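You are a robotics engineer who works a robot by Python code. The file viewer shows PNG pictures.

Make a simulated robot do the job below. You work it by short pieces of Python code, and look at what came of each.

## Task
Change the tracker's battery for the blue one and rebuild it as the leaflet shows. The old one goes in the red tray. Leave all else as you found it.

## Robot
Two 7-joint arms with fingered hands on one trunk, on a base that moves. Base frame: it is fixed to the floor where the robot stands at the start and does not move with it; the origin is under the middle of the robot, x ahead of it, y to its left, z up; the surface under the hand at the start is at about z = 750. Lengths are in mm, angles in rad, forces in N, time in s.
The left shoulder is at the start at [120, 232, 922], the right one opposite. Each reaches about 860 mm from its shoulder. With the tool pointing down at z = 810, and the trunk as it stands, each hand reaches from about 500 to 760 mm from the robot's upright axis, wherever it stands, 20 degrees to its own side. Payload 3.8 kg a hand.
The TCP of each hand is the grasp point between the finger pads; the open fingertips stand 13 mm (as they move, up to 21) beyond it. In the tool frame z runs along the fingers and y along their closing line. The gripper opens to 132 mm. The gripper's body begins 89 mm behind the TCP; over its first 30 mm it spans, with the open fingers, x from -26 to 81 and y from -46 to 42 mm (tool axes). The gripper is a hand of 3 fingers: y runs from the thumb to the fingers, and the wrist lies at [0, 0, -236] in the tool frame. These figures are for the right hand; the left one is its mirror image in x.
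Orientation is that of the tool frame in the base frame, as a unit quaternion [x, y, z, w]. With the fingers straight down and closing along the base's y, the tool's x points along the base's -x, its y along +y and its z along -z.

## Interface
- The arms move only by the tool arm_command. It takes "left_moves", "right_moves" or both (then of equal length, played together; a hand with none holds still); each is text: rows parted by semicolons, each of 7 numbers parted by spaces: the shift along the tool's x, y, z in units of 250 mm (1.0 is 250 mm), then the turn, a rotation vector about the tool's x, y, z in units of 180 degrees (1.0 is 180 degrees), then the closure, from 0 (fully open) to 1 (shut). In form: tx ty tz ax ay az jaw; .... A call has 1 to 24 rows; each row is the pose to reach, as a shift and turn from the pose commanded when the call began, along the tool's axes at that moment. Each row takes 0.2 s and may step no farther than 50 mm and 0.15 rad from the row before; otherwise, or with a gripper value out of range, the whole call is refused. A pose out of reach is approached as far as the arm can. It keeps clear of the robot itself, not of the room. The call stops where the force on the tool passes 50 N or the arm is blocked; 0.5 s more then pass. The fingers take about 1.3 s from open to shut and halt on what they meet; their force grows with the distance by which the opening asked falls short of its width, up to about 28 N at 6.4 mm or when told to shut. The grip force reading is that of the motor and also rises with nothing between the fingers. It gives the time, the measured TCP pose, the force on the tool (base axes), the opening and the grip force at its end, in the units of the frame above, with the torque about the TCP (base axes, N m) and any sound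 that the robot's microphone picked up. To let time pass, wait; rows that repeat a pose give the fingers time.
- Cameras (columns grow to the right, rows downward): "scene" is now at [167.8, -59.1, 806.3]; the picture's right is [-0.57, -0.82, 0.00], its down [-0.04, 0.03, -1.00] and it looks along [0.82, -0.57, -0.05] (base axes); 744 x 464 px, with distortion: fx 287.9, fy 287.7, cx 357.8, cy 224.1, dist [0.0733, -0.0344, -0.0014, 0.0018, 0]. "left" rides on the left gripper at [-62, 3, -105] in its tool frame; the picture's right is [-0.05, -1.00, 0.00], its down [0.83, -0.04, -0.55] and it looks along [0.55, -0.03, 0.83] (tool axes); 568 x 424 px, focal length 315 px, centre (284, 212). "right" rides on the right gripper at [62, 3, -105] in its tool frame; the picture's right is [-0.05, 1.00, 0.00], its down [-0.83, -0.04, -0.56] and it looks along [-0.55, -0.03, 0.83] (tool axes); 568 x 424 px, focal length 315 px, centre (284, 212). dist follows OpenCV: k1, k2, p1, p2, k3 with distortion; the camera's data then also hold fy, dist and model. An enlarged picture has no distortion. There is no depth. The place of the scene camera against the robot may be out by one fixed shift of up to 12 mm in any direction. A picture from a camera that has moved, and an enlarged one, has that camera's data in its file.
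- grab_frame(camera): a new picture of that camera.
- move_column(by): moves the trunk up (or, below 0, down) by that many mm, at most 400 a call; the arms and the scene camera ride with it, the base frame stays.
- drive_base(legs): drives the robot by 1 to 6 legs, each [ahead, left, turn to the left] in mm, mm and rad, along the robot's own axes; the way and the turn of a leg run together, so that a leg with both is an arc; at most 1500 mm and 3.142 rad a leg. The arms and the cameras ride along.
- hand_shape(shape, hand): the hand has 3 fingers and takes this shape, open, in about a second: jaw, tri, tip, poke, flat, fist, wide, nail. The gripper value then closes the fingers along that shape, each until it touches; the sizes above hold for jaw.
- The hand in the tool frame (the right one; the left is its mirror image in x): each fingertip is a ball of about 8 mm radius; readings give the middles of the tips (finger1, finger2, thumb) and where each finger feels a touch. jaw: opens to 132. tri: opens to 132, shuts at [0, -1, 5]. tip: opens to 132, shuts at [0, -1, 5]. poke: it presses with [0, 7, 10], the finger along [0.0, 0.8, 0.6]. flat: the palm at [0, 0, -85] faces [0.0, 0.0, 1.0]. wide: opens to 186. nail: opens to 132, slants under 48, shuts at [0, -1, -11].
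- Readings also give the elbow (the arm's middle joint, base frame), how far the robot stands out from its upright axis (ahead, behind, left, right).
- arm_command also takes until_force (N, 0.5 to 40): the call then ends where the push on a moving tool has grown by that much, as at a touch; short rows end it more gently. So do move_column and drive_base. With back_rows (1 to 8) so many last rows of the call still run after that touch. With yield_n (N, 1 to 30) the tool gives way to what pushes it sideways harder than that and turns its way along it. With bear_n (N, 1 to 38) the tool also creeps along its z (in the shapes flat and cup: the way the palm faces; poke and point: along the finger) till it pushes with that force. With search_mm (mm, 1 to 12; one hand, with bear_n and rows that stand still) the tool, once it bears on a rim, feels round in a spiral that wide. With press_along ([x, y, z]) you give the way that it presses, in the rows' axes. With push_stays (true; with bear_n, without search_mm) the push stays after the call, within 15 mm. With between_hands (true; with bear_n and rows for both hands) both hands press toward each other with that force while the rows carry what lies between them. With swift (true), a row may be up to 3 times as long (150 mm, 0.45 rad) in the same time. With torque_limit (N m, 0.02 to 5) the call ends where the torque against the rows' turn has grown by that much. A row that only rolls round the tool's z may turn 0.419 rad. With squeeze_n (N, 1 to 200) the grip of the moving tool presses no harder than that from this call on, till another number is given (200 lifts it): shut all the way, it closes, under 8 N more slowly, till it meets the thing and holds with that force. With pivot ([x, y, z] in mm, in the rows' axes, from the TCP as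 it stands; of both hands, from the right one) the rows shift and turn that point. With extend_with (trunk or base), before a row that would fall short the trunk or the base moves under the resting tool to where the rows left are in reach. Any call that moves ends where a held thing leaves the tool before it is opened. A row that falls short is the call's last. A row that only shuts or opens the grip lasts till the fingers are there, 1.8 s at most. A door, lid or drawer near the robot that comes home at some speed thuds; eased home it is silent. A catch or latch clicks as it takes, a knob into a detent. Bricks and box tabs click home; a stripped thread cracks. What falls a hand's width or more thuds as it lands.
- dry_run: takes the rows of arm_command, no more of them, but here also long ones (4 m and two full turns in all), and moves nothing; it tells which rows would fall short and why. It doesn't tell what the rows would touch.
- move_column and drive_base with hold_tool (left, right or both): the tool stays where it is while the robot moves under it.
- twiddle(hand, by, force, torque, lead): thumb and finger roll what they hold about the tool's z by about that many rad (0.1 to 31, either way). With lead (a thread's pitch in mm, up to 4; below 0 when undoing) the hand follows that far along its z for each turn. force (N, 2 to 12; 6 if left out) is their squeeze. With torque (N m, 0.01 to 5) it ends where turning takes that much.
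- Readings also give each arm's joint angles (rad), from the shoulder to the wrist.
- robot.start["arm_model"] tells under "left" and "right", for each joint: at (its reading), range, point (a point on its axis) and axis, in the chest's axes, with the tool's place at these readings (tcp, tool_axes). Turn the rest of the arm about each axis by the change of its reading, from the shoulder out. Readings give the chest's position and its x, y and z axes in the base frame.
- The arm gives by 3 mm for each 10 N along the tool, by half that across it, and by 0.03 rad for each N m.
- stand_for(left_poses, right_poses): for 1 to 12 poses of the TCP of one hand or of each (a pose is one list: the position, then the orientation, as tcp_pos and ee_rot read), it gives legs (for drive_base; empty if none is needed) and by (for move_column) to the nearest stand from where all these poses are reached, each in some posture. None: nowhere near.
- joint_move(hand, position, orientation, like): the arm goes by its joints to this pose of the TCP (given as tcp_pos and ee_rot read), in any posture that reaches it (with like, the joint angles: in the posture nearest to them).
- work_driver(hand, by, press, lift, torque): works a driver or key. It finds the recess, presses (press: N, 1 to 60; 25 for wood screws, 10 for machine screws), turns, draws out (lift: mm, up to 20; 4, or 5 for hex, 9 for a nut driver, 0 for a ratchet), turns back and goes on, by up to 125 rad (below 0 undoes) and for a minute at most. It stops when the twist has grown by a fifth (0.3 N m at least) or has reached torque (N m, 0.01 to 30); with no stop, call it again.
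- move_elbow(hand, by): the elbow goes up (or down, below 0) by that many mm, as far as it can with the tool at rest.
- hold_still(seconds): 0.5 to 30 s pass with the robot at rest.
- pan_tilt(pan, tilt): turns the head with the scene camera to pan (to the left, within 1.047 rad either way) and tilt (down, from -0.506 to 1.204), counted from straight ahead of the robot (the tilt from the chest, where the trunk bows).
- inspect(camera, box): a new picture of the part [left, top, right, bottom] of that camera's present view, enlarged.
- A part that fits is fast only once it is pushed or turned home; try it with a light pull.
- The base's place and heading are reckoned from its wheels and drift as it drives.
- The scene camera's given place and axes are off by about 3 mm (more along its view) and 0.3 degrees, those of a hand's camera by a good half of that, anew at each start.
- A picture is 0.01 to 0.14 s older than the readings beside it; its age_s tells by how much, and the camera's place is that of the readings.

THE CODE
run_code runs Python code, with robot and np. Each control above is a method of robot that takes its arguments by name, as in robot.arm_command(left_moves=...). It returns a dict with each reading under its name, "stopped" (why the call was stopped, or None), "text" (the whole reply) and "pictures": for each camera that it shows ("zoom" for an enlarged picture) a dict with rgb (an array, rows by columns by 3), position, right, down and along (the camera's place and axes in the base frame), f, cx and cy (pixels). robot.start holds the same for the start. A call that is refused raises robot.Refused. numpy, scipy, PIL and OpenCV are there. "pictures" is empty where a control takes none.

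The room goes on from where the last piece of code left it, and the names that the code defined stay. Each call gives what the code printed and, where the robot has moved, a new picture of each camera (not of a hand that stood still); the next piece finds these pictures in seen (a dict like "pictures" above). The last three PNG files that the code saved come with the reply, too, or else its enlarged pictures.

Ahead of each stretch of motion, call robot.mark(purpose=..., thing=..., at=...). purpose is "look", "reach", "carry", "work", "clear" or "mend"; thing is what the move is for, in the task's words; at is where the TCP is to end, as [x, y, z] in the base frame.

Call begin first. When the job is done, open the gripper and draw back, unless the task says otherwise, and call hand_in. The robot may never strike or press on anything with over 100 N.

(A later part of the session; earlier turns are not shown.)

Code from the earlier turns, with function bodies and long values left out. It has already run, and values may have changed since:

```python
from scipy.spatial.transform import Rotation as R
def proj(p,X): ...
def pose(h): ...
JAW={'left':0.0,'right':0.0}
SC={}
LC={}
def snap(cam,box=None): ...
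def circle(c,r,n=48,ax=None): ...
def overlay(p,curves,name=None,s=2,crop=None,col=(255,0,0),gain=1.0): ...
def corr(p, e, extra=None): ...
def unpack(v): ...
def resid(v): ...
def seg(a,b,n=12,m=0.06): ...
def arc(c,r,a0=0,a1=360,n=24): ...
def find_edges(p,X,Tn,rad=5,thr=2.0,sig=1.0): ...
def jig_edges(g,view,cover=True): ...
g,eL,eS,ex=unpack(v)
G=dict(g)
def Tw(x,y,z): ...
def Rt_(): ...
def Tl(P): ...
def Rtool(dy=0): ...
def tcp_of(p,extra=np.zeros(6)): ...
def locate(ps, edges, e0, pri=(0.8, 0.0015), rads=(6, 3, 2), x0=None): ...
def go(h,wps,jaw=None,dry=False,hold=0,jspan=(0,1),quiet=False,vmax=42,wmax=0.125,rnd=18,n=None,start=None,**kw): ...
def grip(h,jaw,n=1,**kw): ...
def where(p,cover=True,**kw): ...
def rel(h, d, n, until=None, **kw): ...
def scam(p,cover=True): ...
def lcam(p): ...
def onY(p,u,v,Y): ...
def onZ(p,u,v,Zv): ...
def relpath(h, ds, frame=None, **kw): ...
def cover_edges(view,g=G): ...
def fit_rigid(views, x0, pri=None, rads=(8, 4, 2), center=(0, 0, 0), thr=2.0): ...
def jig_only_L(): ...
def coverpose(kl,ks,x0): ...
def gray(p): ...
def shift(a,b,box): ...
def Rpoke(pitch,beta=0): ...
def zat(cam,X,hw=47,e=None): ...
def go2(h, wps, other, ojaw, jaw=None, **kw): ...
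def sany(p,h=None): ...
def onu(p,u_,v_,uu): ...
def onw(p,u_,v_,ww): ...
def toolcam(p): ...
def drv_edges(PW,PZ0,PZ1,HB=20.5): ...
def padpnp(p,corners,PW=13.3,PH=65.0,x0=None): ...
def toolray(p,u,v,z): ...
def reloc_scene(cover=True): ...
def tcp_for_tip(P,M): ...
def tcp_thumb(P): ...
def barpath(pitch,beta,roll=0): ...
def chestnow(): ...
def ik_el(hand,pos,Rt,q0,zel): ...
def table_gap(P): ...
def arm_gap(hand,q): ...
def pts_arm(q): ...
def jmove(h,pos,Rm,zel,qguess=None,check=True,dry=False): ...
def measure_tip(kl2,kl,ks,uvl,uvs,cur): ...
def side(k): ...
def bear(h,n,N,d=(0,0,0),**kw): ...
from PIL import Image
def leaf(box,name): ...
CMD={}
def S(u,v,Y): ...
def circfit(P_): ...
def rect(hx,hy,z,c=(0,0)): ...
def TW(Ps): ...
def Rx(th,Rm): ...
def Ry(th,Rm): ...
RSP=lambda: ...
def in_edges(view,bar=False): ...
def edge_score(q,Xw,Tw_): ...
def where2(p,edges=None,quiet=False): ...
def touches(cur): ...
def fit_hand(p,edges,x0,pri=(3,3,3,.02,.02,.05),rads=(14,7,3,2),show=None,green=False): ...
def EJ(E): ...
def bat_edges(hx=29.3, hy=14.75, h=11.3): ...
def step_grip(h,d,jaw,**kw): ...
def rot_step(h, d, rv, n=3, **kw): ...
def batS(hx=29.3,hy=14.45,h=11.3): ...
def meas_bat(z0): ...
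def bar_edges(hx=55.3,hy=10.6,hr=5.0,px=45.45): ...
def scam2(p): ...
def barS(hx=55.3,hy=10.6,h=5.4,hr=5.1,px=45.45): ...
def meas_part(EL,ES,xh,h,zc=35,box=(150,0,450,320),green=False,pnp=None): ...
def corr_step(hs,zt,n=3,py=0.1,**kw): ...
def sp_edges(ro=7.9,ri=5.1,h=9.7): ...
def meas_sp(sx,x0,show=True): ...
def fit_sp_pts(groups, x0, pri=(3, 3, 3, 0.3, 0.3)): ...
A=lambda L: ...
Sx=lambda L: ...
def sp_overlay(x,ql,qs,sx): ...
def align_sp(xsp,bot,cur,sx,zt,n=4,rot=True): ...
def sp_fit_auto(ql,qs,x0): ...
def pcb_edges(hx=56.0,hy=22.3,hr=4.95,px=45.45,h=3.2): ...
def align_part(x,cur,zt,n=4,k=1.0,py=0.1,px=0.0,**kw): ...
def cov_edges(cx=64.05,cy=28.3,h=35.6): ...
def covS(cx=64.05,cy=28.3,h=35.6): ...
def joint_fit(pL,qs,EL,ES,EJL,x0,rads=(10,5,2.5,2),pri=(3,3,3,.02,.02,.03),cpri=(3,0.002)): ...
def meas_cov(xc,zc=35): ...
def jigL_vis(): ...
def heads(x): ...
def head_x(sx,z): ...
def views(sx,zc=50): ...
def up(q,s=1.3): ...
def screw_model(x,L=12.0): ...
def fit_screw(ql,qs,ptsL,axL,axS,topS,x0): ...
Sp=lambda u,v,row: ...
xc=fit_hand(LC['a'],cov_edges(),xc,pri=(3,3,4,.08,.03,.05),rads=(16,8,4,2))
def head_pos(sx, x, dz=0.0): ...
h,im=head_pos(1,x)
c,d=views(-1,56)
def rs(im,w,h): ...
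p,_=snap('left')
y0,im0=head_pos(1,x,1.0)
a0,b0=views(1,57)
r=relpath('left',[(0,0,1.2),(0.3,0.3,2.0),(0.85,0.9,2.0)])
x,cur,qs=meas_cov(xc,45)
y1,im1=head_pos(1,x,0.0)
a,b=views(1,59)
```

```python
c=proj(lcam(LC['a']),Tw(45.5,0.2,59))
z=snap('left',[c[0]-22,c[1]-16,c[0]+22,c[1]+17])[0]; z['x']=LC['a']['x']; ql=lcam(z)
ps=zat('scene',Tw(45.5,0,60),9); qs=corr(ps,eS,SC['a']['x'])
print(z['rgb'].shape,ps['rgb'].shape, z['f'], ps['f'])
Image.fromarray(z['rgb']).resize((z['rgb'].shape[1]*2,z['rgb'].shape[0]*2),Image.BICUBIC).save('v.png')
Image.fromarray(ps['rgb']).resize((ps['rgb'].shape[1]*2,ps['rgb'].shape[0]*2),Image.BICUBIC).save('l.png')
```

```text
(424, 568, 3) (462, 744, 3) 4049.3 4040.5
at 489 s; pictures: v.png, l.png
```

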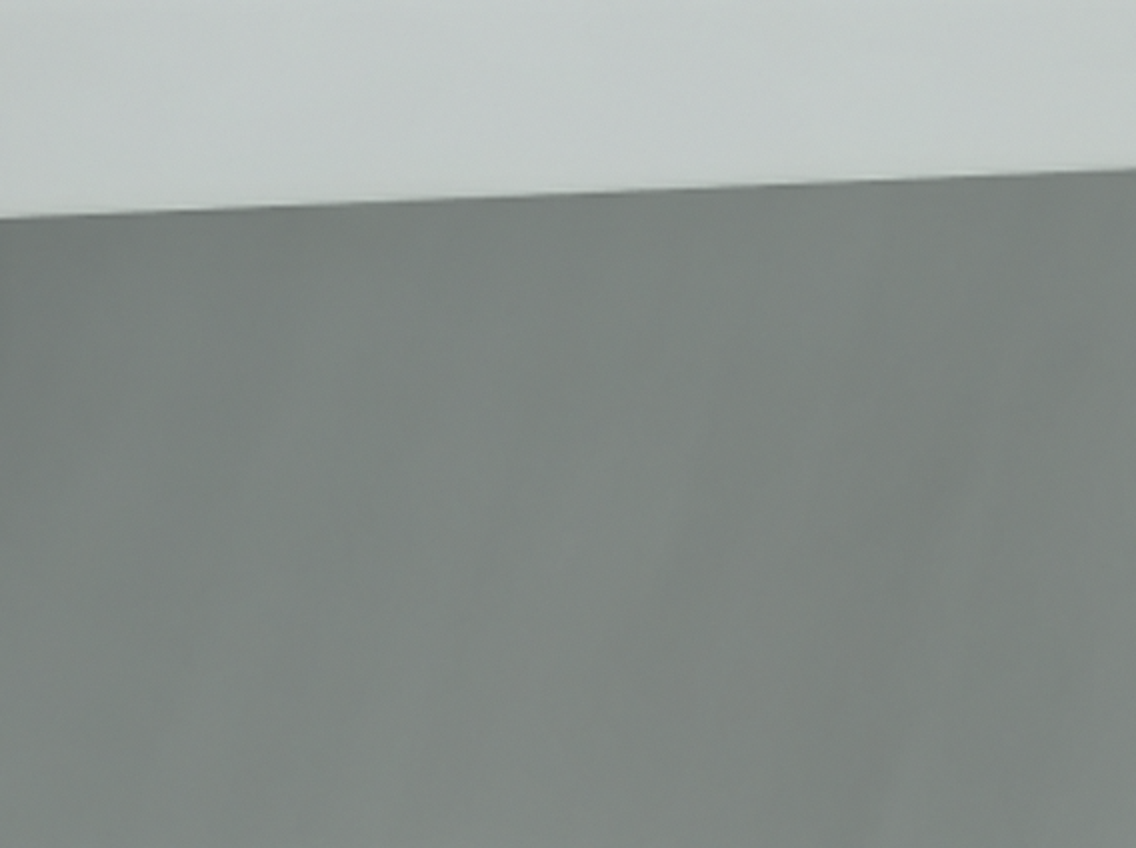

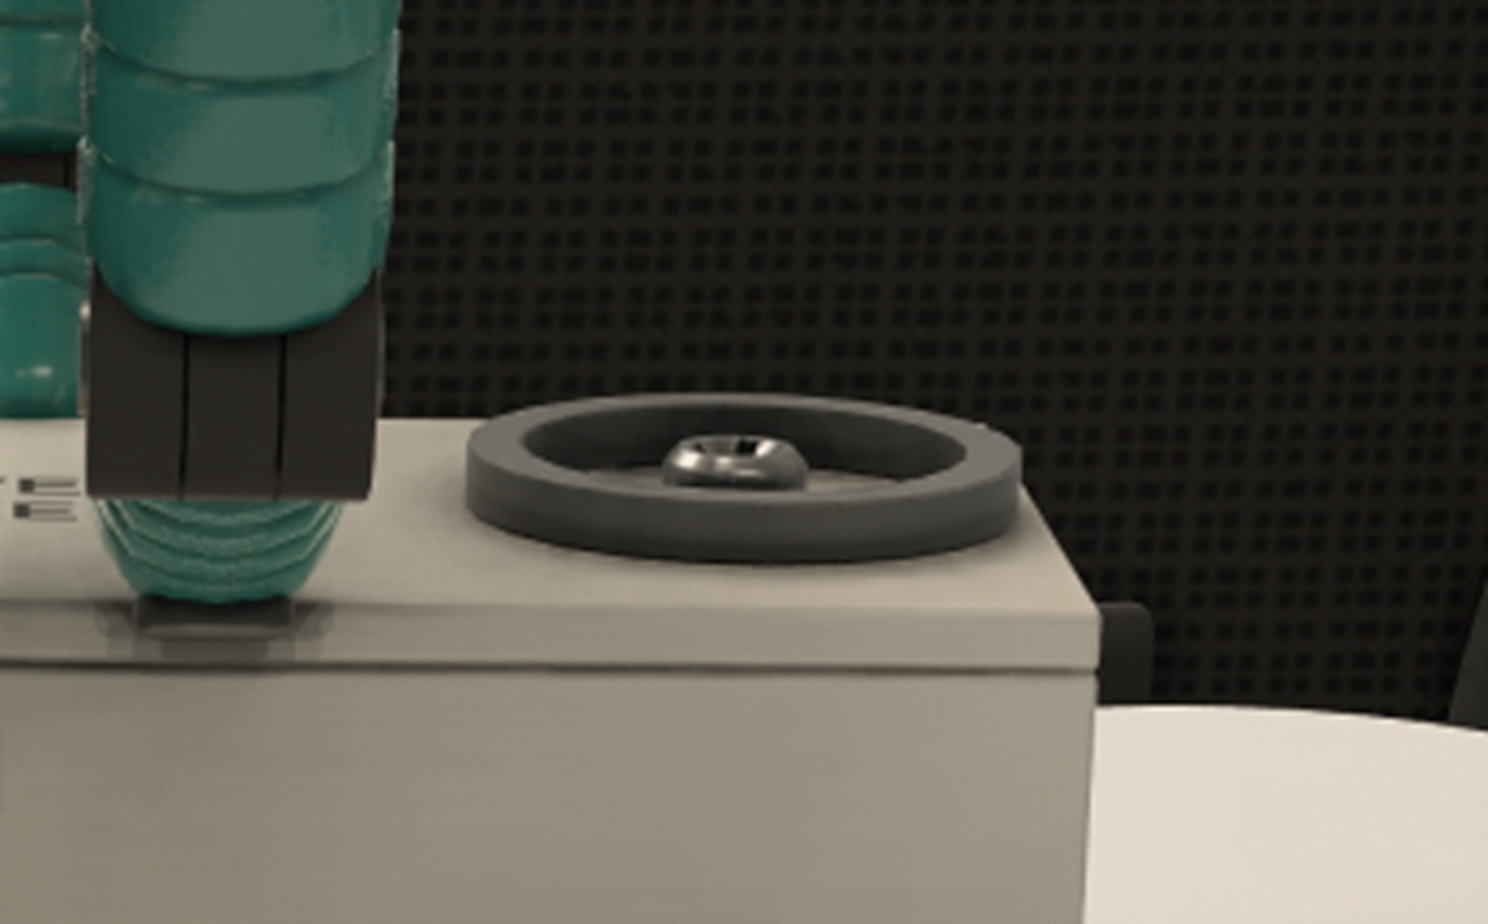

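```python
print(onY(qs,744/2,470/2,0.3).round(2), onY(qs,735.5/2,470/2,0.2).round(2), onY(qs,733/2,443/2,0.2).round(2))
def zoomL(X,hw=22):
    p0,_=snap('left'); p0['x']=LC['a']['x']; c=proj(lcam(p0),X); hh=hw*424/568
    c=np.clip(c,[hw,hh],[568-hw,424-hh])
    z=snap('left',[c[0]-hw,c[1]-hh,c[0]+hw,c[1]+hh])[0]; z['x']=LC['a']['x']; return lcam(z)
ql=zoomL(Tw(45.5,0.2,59),40)
zc=x[2]+0.26
EL=EJ([arc((0,0,0.05),4.5,110,250,n=16)])
y,W=fit_rigid([(ql,EL)],[45.5,0.2,zc,0,0,0],pri=[2,2,0.01,1e-4,1e-4,1e-4],rads=(10,5,3))
im=overlay(ql,[W(circle((0,0,0),4.5)),W(circle((0,0,4.4),3.3))],'v.png',s=2)
```

```text
[46.22  0.3  59.39] [45.68  0.2  59.41] [45.44  0.2  61.12]
fit [45.4, 0.12, 56.82] [-0.0, 0.0, -0.0] n [16] rms 0.45
at 489 s; pictures: v.png
```

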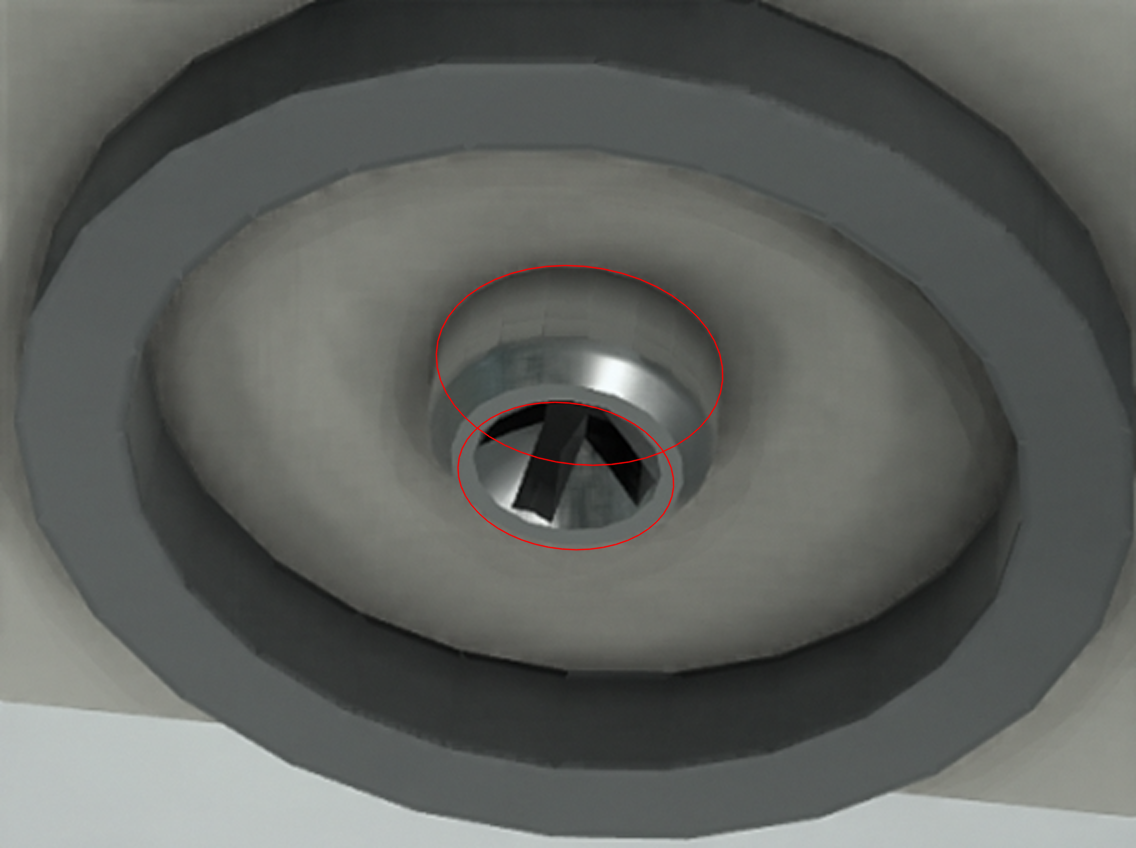

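```python
def rhead(sx=1,show=True,dz=0.0):
    global x,cur,qs
    x,cur,qs=meas_cov(xc,45)
    Rm=R.from_rotvec(x[3:]).as_matrix(); hc=x[:3]+Rm@np.array([sx*45.45,0,0])
    ql=zoomL(Tw(hc[0],hc[1],hc[2]+2+dz),40)
    EL=EJ([arc((0,0,0.05),4.5,110,250,n=16)]) if sx>0 else EJ([arc((0,0,4.0),3.6,n=24)])
    y,W=fit_rigid([(ql,EL)],[hc[0]-0.3,hc[1],hc[2]+dz,0,0,0],pri=[2,2,0.01,1e-4,1e-4,1e-4],rads=(14,7,3))
    ps=zat('scene',Tw(hc[0],0,hc[2]+3),9); q2=corr(ps,eS,SC['a']['x'])
    a=overlay(ql,[W(circle((0,0,0),4.5)),W(circle((0,0,4.0),3.6))],None,s=1)
    b=overlay(q2,[W(circle((0,0,4.0),3.6))],None,s=1)
    print('hole',hc.round(2),'head',y[:3].round(2),'tip',(y[:3]+Rm@[0,0,-12]).round(2))
    im=np.hstack([a[:420],b[19:439]])
    if show: Image.fromarray(im).save('v.png')
    return y[:3],im
robot.mark(purpose='mend',thing='cover with its screws',at=Tw(0.5,-0.2,47.6).tolist())
r=relpath('left',[(-0.05,-0.05,-1.3),(-0.1,-0.1,-2.5)])
y,im=rhead()
```

```text
t=489.8 stopped=None
 left: p=[697.6, -428.1, 814.1] yaw=1.009 z=[-0.072, 0.04, -0.997] F=[-0.3, -0.2, -0.5] T=[0.03, 0.01, -0.01] w=49.8 gf=8.2 q=[1.89, 0.771, -1.127, 0.822, -1.632, 1.67, 0.789]
  left_touch: [[-12.1, 29.3, -1.8], [11.0, 28.5, -2.1], [0.0, -28.2, -7.5]] | left joints allow a turn about the tool's z of: [3.665, -2.094] | stops so far: 2
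  in tracker [ 0.14 -0.   45.99]
part [0.77, 0.59, 54.45] [0.0078, -0.0059, -0.0043] tcp [ 0.86 -0.09 48.03] n [63, 80, 52] rms 0.51
fit [45.57, 0.17, 54.72] [0.0, -0.0, 0.0] n [16] rms 0.44
hole [46.22  0.39 54.72] head [45.57  0.17 54.72] tip [45.64  0.27 42.72]
at 490 s; pictures: scene, ov.png, v.png
```

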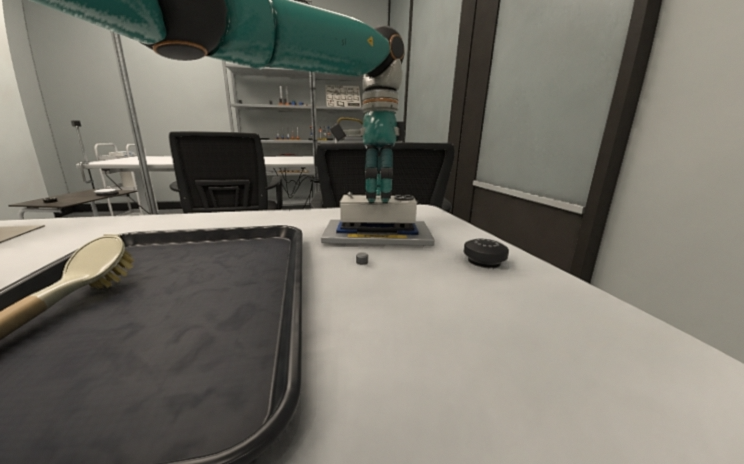

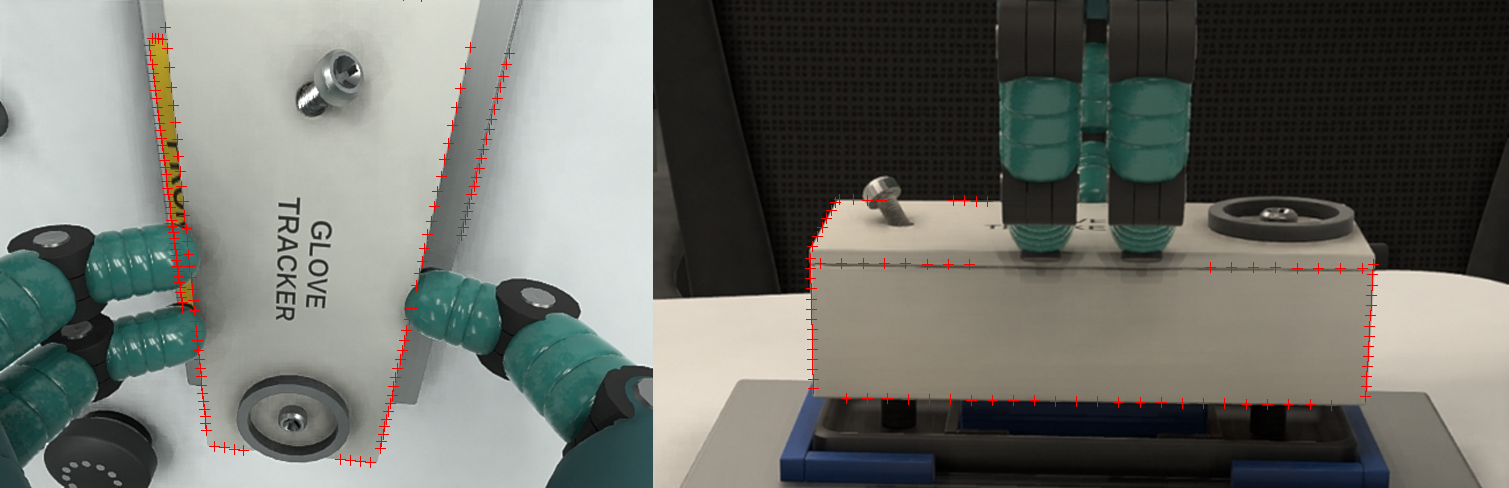

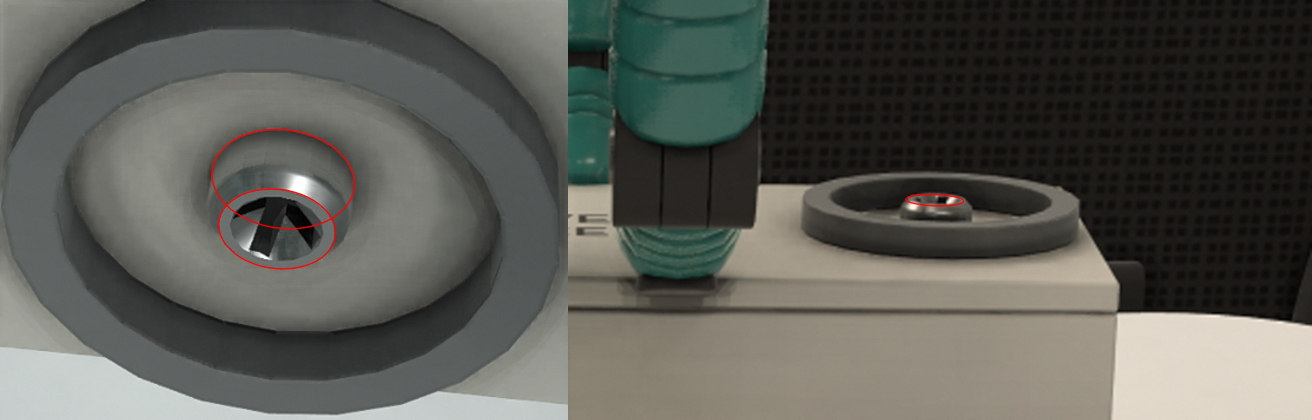

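```python
robot.mark(purpose='mend',thing='cover with its screws',at=Tw(0.5,-0.3,45.5).tolist())
r=relpath('left',[(-0.3,-0.2,-0.6),(-0.35,-0.2,-2.5)])
y,im=rhead()
```

```text
t=490.5 stopped=None
 left: p=[697.4, -427.9, 811.5] yaw=1.009 z=[-0.072, 0.04, -0.997] F=[-0.3, 0.0, -0.3] T=[-0.02, 0.02, -0.03] w=49.8 gf=8.1 q=[1.887, 0.77, -1.129, 0.82, -1.634, 1.665, 0.787]
  left_touch: [[-12.2, 29.2, -2.1], [10.4, 28.5, -1.7], [0.0, -29.0, -6.5]] | left joints allow a turn about the tool's z of: [3.665, -2.094] | stops so far: 2
  in tracker [ 0.08 -0.28 43.39]
part [0.82, 0.57, 51.37] [0.0074, -0.0067, -0.0058] tcp [ 0.94 -0.11 44.93] n [63, 81, 52] rms 0.52
fit [45.63, 0.1, 51.67] [0.0, -0.0, -0.0] n [16] rms 0.48
hole [46.27  0.31 51.67] head [45.63  0.1  51.67] tip [45.71  0.19 39.67]
at 491 s; pictures: scene, left, ov.png, v.png
```

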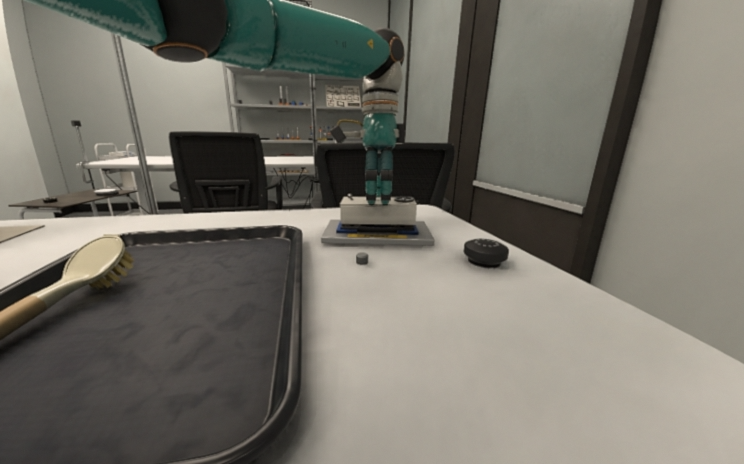

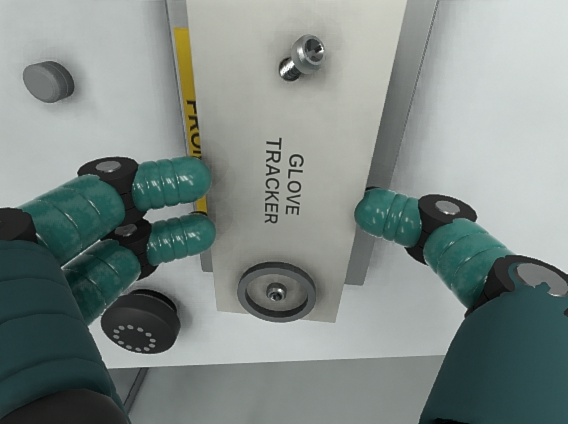

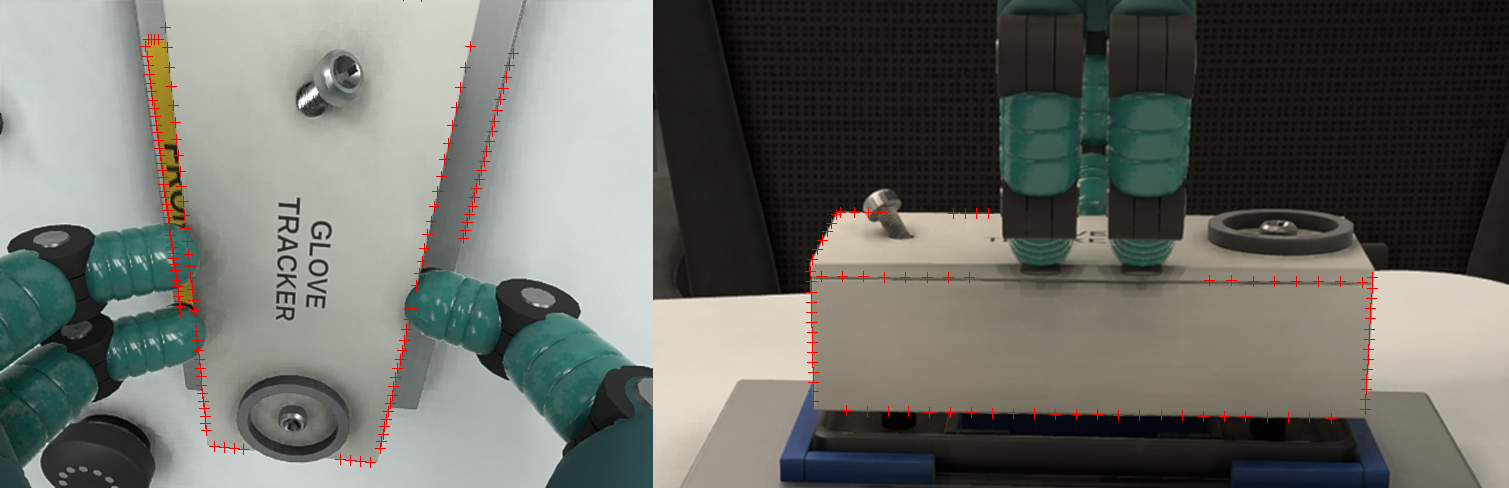

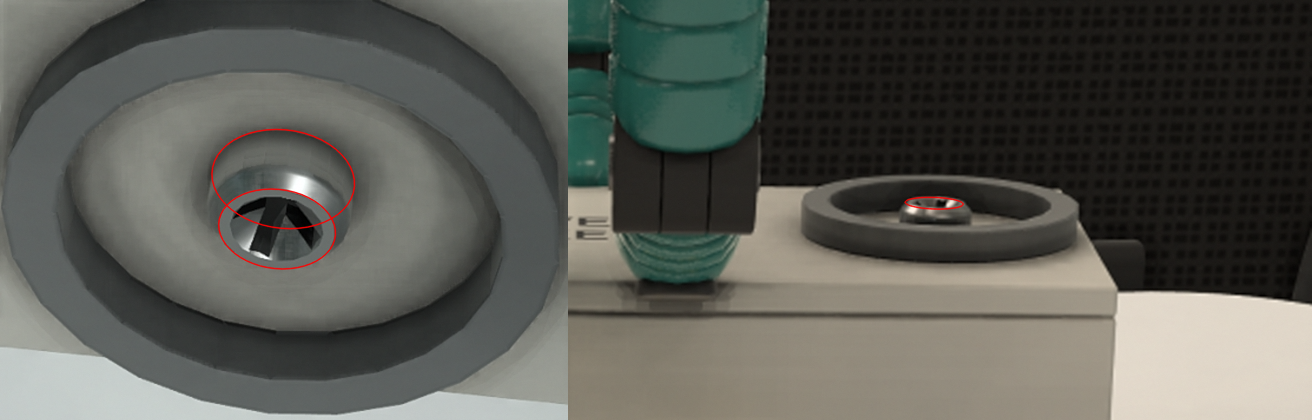

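```python
print(CMD['left'] and Tl(CMD['left'][0]).round(2), Tl(pose('left')[0]).round(2))
robot.mark(purpose='mend',thing='cover with its screws',at=Tw(0.5,-0.3,43.3).tolist())
r=relpath('left',[(-0.25,-0.1,-0.3),(-0.3,-0.1,-1.6)])
y,im=rhead()
```

```text
[ 1.04 -0.44 42.72] [ 0.08 -0.28 43.39]
t=491.2 stopped=None
 left: p=[697.5, -427.4, 808.8] yaw=1.009 z=[-0.072, 0.04, -0.997] F=[-0.2, -0.4, -1.2] T=[-0.01, 0.0, 0.0] w=49.8 gf=8.0 q=[1.883, 0.773, -1.129, 0.824, -1.634, 1.663, 0.789]
  left_touch: [[-11.9, 29.1, -2.2], [11.7, 28.9, -1.7], [0.7, -29.3, -6.4]] | left joints allow a turn about the tool's z of: [3.665, -2.094] | stops so far: 2
  in tracker [-0.4  -0.46 40.69]
part [-0.44, 0.73, 50.0] [0.008, -0.0063, -0.0037] tcp [-0.34  0.06 43.6 ] n [64, 81, 51] rms 0.52
fit [45.6, 0.43, 50.28] [0.0, -0.0, -0.0] n [16] rms 0.58
hole [45.01  0.56 50.28] head [45.6   0.43 50.28] tip [45.67  0.52 38.28]
at 491 s; pictures: scene, ov.png, v.png
```

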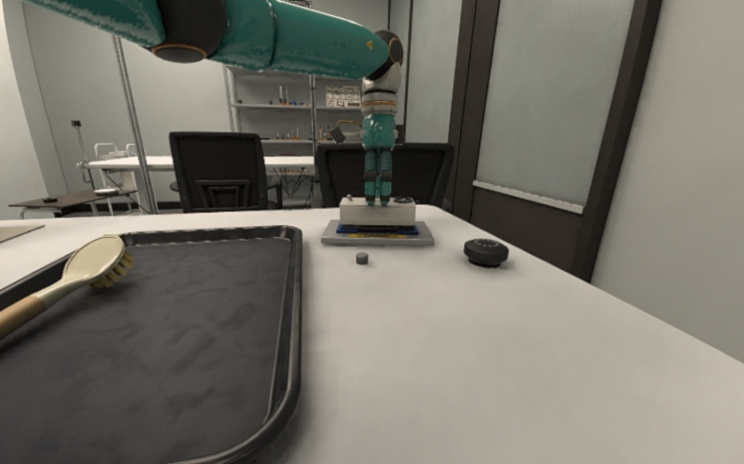

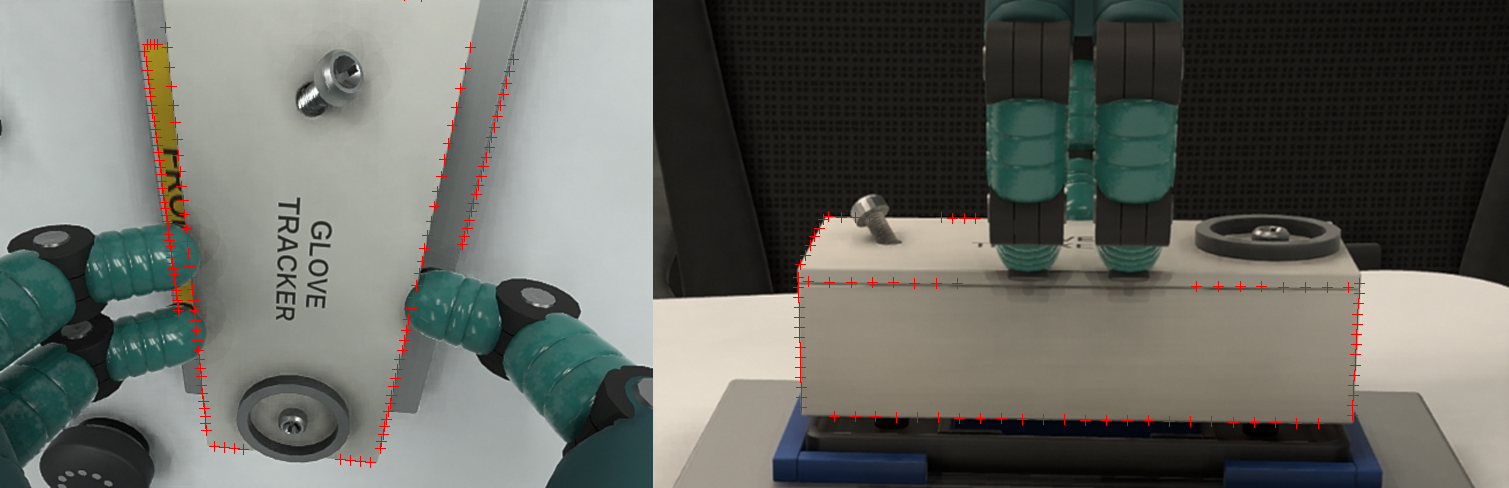

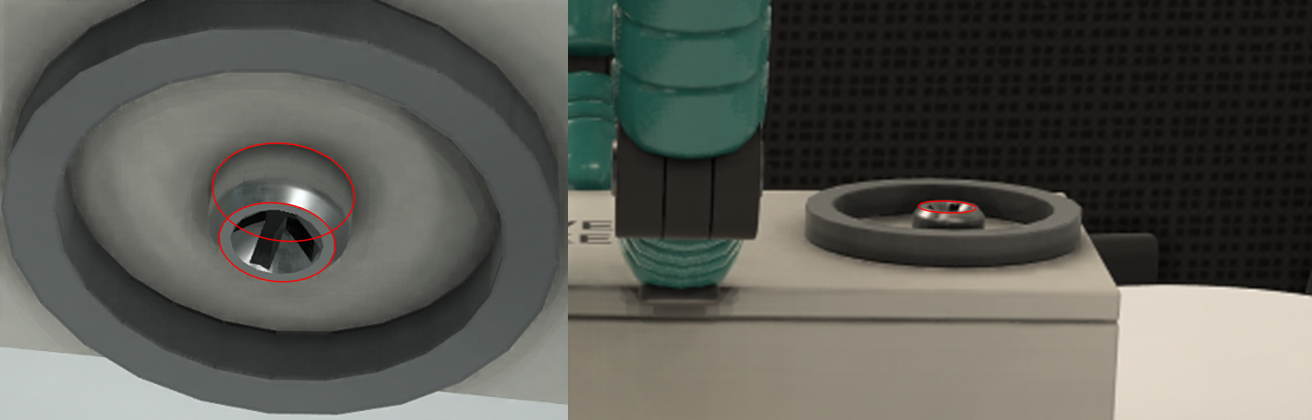

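```python
RB=(x.copy(),y.copy())
p0,M0=CMD['left']; az=np.array([-0.55,0.83,0]); az/=np.linalg.norm(az); axT=np.cross(az,[0,0,1])   # raises the side the screw leans to
print(axT, R.from_rotvec(axT*0.3).apply(az).round(2))
Mt=lambda a: R.from_rotvec(Rt_()@axT*a).as_matrix()@M0
up=np.array([0,0,1.0])
go('left',[(p0+up*38,M0),(p0+up*58,Mt(0.33)),(p0+up*66,Mt(0.5))],dry=True,vmax=10,wmax=0.05)
robot.mark(purpose='mend',thing='cover with its screws',at=Tl(p0+up*38).tolist() and (p0+up*38).tolist())
r=relpath('left',[(0.1,-0.1,z) for z in (1.5,4,8,14,21,28,34,38)])
pL=snap('left',[130,0,470,340])[0]
xh=fit_hand(pL,cov_edges(),xc); print(xh if not isinstance(xh,tuple) else xh[0])
```

```text
[ 0.83  0.55 -0.  ] [-0.53  0.8   0.3 ]
17 rows every row is in reach
left fingertips at the last pose, as now bent (base frame): [[674.0, -401.0, 877.0], [663.0, -421.0, 871.0], [723.0, -447.0, 894.0]]
t=493.2 stopped=None
 left: p=[697.2, -427.1, 848.2] yaw=1.009 z=[-0.072, 0.04, -0.997] F=[0.3, -0.2, -0.2] T=[-0.01, -0.02, 0.02] w=49.0 gf=8.0 q=[1.941, 0.787, -1.119, 0.822, -1.618, 1.724, 0.792]
  left_touch: [[-11.9, 28.2, -3.6], [11.3, 27.8, -3.2], [-0.4, -30.0, -6.1]] | left joints allow a turn about the tool's z of: [3.665, -2.094] | stops so far: 2
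  in tracker [-0.5  -0.87 80.09]
in hand [-0.52, 0.83, 6.8] [0.0886, -0.0044, -0.0011] n 61 of 88 rms 0.53
[-0.52  0.83  6.8   0.09 -0.   -0.  ]
at 493 s; pictures: scene, left, 1040_zoom.png
```

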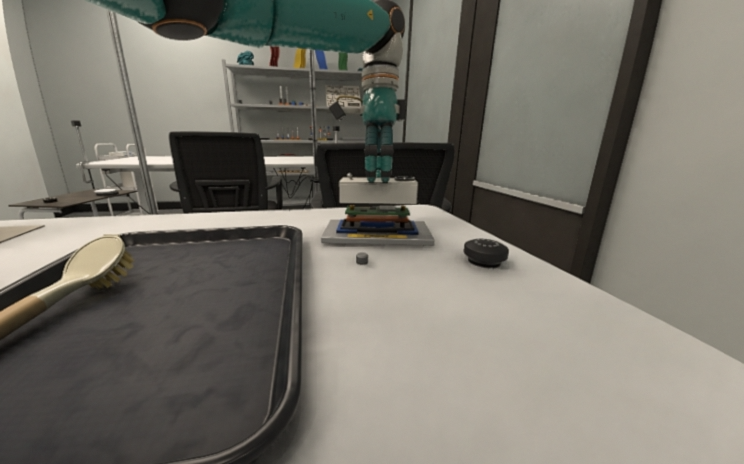

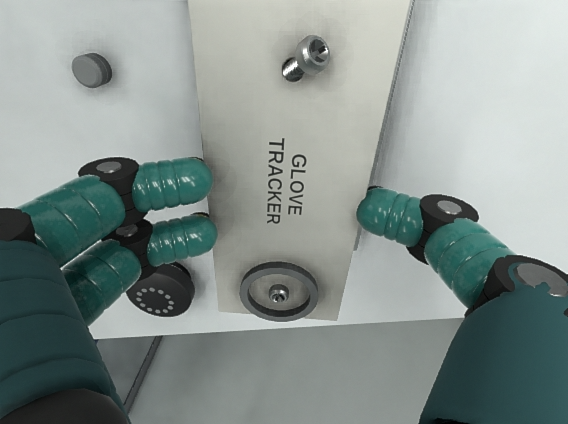

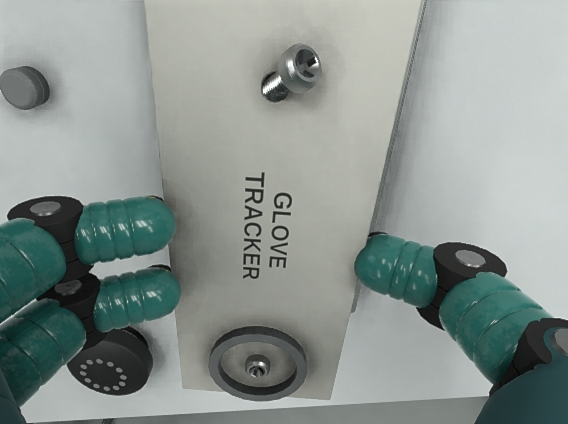

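```python
ps=zat('scene',Tw(0,-28,87),16); pr=zat('right',Tw(0,0,85),45)
z1=snap('left',[170,140,250,260])[0]; z2=snap('left',[330,160,410,260])[0]
print(z1['rgb'].shape,z2['rgb'].shape,pr['rgb'].shape)
Image.fromarray(ps['rgb']).resize((1488,924),Image.BICUBIC).save('l.png')
im=np.rot90(pr['rgb'],-1); Image.fromarray(im).resize((im.shape[1]*2,im.shape[0]*2),Image.BICUBIC).save('r.png')
h=min(z1['rgb'].shape[0],z2['rgb'].shape[0]); Image.fromarray(np.hstack([z1['rgb'][:h],z2['rgb'][:h]])).save('v.png')
print(xc.round(3))
```

```text
(424, 568, 3) (424, 568, 3) (424, 568, 3)
[-0.98  0.15  6.71  0.09 -0.01 -0.  ]
at 493 s; pictures: l.png, r.png, v.png
```

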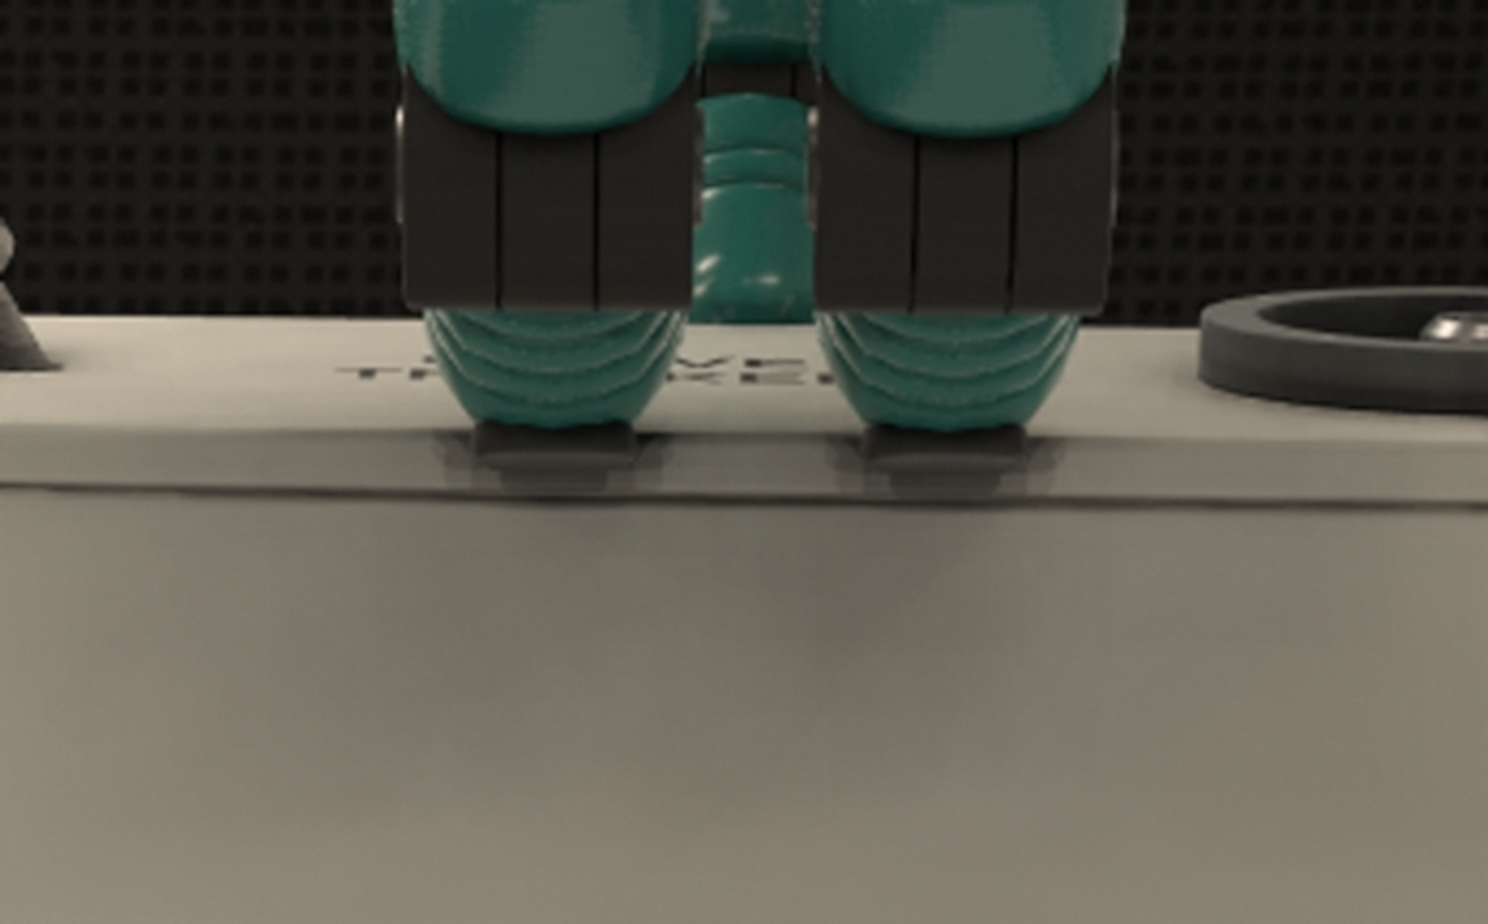

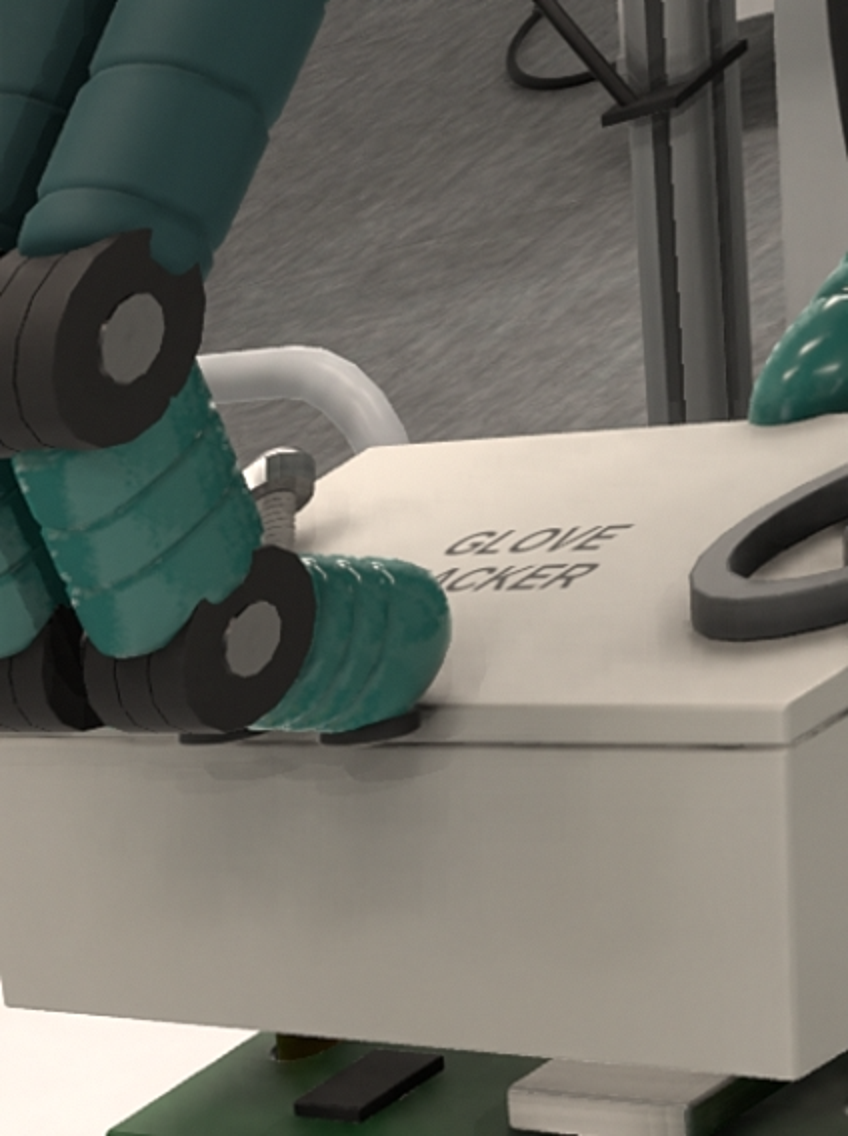

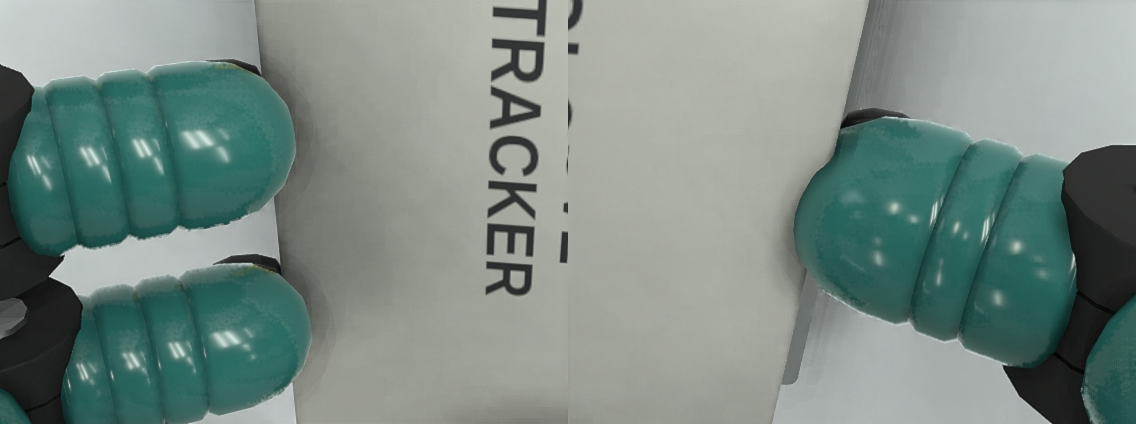

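```python
xc=xh.copy()
robot.mark(purpose='mend',thing='left screw in the cover',at=(p0+up*58).tolist())
r=go('left',[(p0+up*58,Mt(0.33))],n=8)
pL=snap('left',[130,0,470,340])[0]
xh=fit_hand(pL,cov_edges(),xc)
ps=zat('scene',Tw(0,0,85),70)
Image.fromarray(np.hstack([pL['rgb'],ps['rgb'][:424]])).save('v.png')
```

```text
t=495.1 stopped=None
 left: p=[698.5, -427.7, 867.8] yaw=0.994 z=[0.258, 0.045, -0.965] F=[0.6, 0.3, -1.2] T=[0.01, 0.02, 0.01] w=49.0 gf=7.8 q=[1.981, 0.852, -1.22, 1.161, -1.82, 1.712, 1.056]
  left_touch: [[-12.5, 28.3, -3.3], [10.5, 27.6, -3.1], [0.2, -30.4, -6.0]] | left joints allow a turn about the tool's z of: [4.014, -1.92] | stops so far: 2
  err [1.68 0.63 0.56] [-0.0017, 0.0042, -0.0081] in tracker [-0.68  0.55 99.69] tips [[-12.2, 31.9, -11.2], [11.9, 31.6, -11.5], [-0.6, -37.3, -6.9]] chest z 1051.0
in hand [-0.73, 1.14, 6.81] [0.0624, 0.0033, -0.0011] n 63 of 88 rms 0.39
at 495 s; pictures: scene, left, v.png
```

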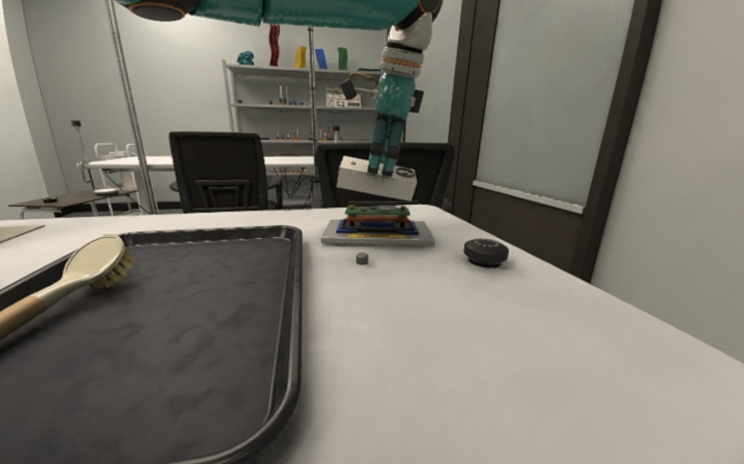

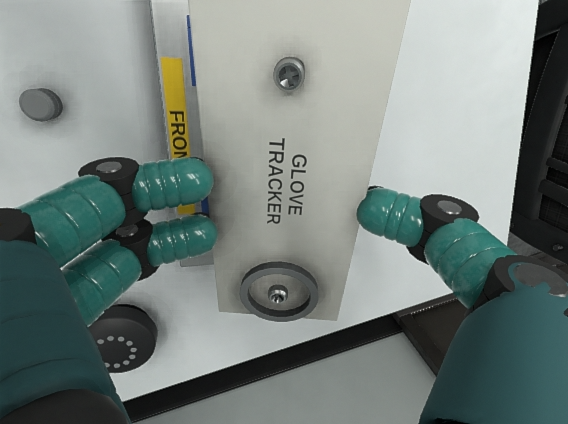

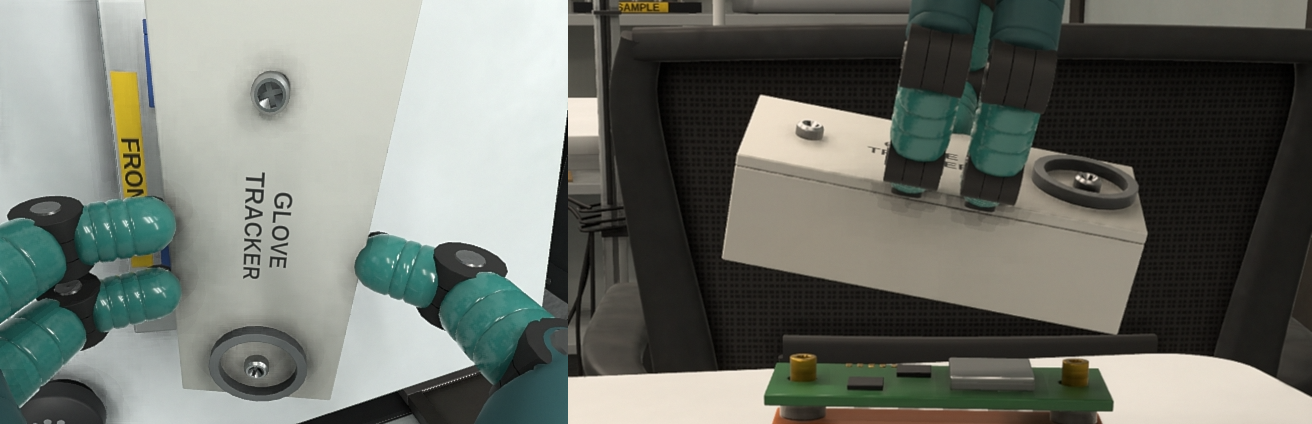

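```python
# post positions from the scene camera, while they are in sight
SC['a']=zat('scene',Tw(0,0,35),58); x_,n_,rms=locate([SC['a']],jig_edges(G,'S',False),eS,pri=(1.0,0.001),rads=(8,4,2)); SC['a']['x']=x_
ims=[]
for sx in (-1,1):
    q2=corr(zat('scene',Tw(sx*45.5,0,39),9),eS,x_)
    E=EJ([seg((s*4.0,0,-5.0),(s*4.0,0,-1.2),6) for s in (-1,1)])
    yp,W=fit_rigid([(q2,E)],[sx*45.5,0.1,41.6,0,0,0],pri=[2,0.001,0.001,1e-4,1e-4,1e-4],rads=(10,5,3))
    ims.append(overlay(q2,[W(circle((0,0,0),4.0)),W(circle((0,0,0),2.3))],None,s=1))
Image.fromarray(np.hstack(ims)).save('l.png')
xc=xh.copy()
robot.mark(purpose='mend',thing='cover with its screws',at=(p0+up*34).tolist())
Ml=R.from_rotvec(Rt_()@np.array([0.008,0.003,0.003])).as_matrix()@M0
r=go('left',[(p0+up*46+Rt_()@[0.3,-0.8,0],Mt(0.08)),(p0+up*34+Rt_()@[0.3,-0.8,0],Ml)],n=9)
pL=snap('left',[130,0,470,340])[0]; xh=fit_hand(pL,cov_edges(),xc); xc=xh.copy()
x,cur,qs=meas_cov(xc,50)
```

```text
fit [-45.38, 0.1, 41.6] [-0.0, 0.0, 0.0] n [8] rms 0.85
fit [45.19, 0.1, 41.6] [0.0, 0.0, -0.0] n [6] rms 0.27
t=497.4 stopped=None
 left: p=[696.9, -427.0, 842.3] yaw=1.011 z=[-0.063, 0.04, -0.997] F=[-0.3, 0.6, -1.0] T=[0.0, 0.0, -0.04] w=49.2 gf=7.7 q=[1.932, 0.792, -1.124, 0.846, -1.623, 1.716, 0.813]
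  left_touch: [[-12.3, 28.7, -3.4], [10.8, 27.9, -3.0], [0.3, -29.2, -5.5]] | left joints allow a turn about the tool's z of: [3.665, -2.094] | stops so far: 2
  err [ 0.91  1.16 -0.94] [0.0012, 0.0072, -0.0037] in tracker [-0.42 -1.18 74.19] tips [[-12.2, 31.9, -11.2], [11.9, 31.6, -11.5], [-0.6, -37.3, -6.9]] chest z 1051.0
in hand [-1.13, 1.17, 6.71] [0.058, -0.0023, -0.0014] n 64 of 88 rms 0.42
part [0.13, 0.01, 82.78] [-0.0124, 0.0073, -0.0012] tcp [ 0.56 -1.61 76.29] n [63, 82, 24] rms 0.66
at 497 s; pictures: scene, left, l.png, ov.png
```

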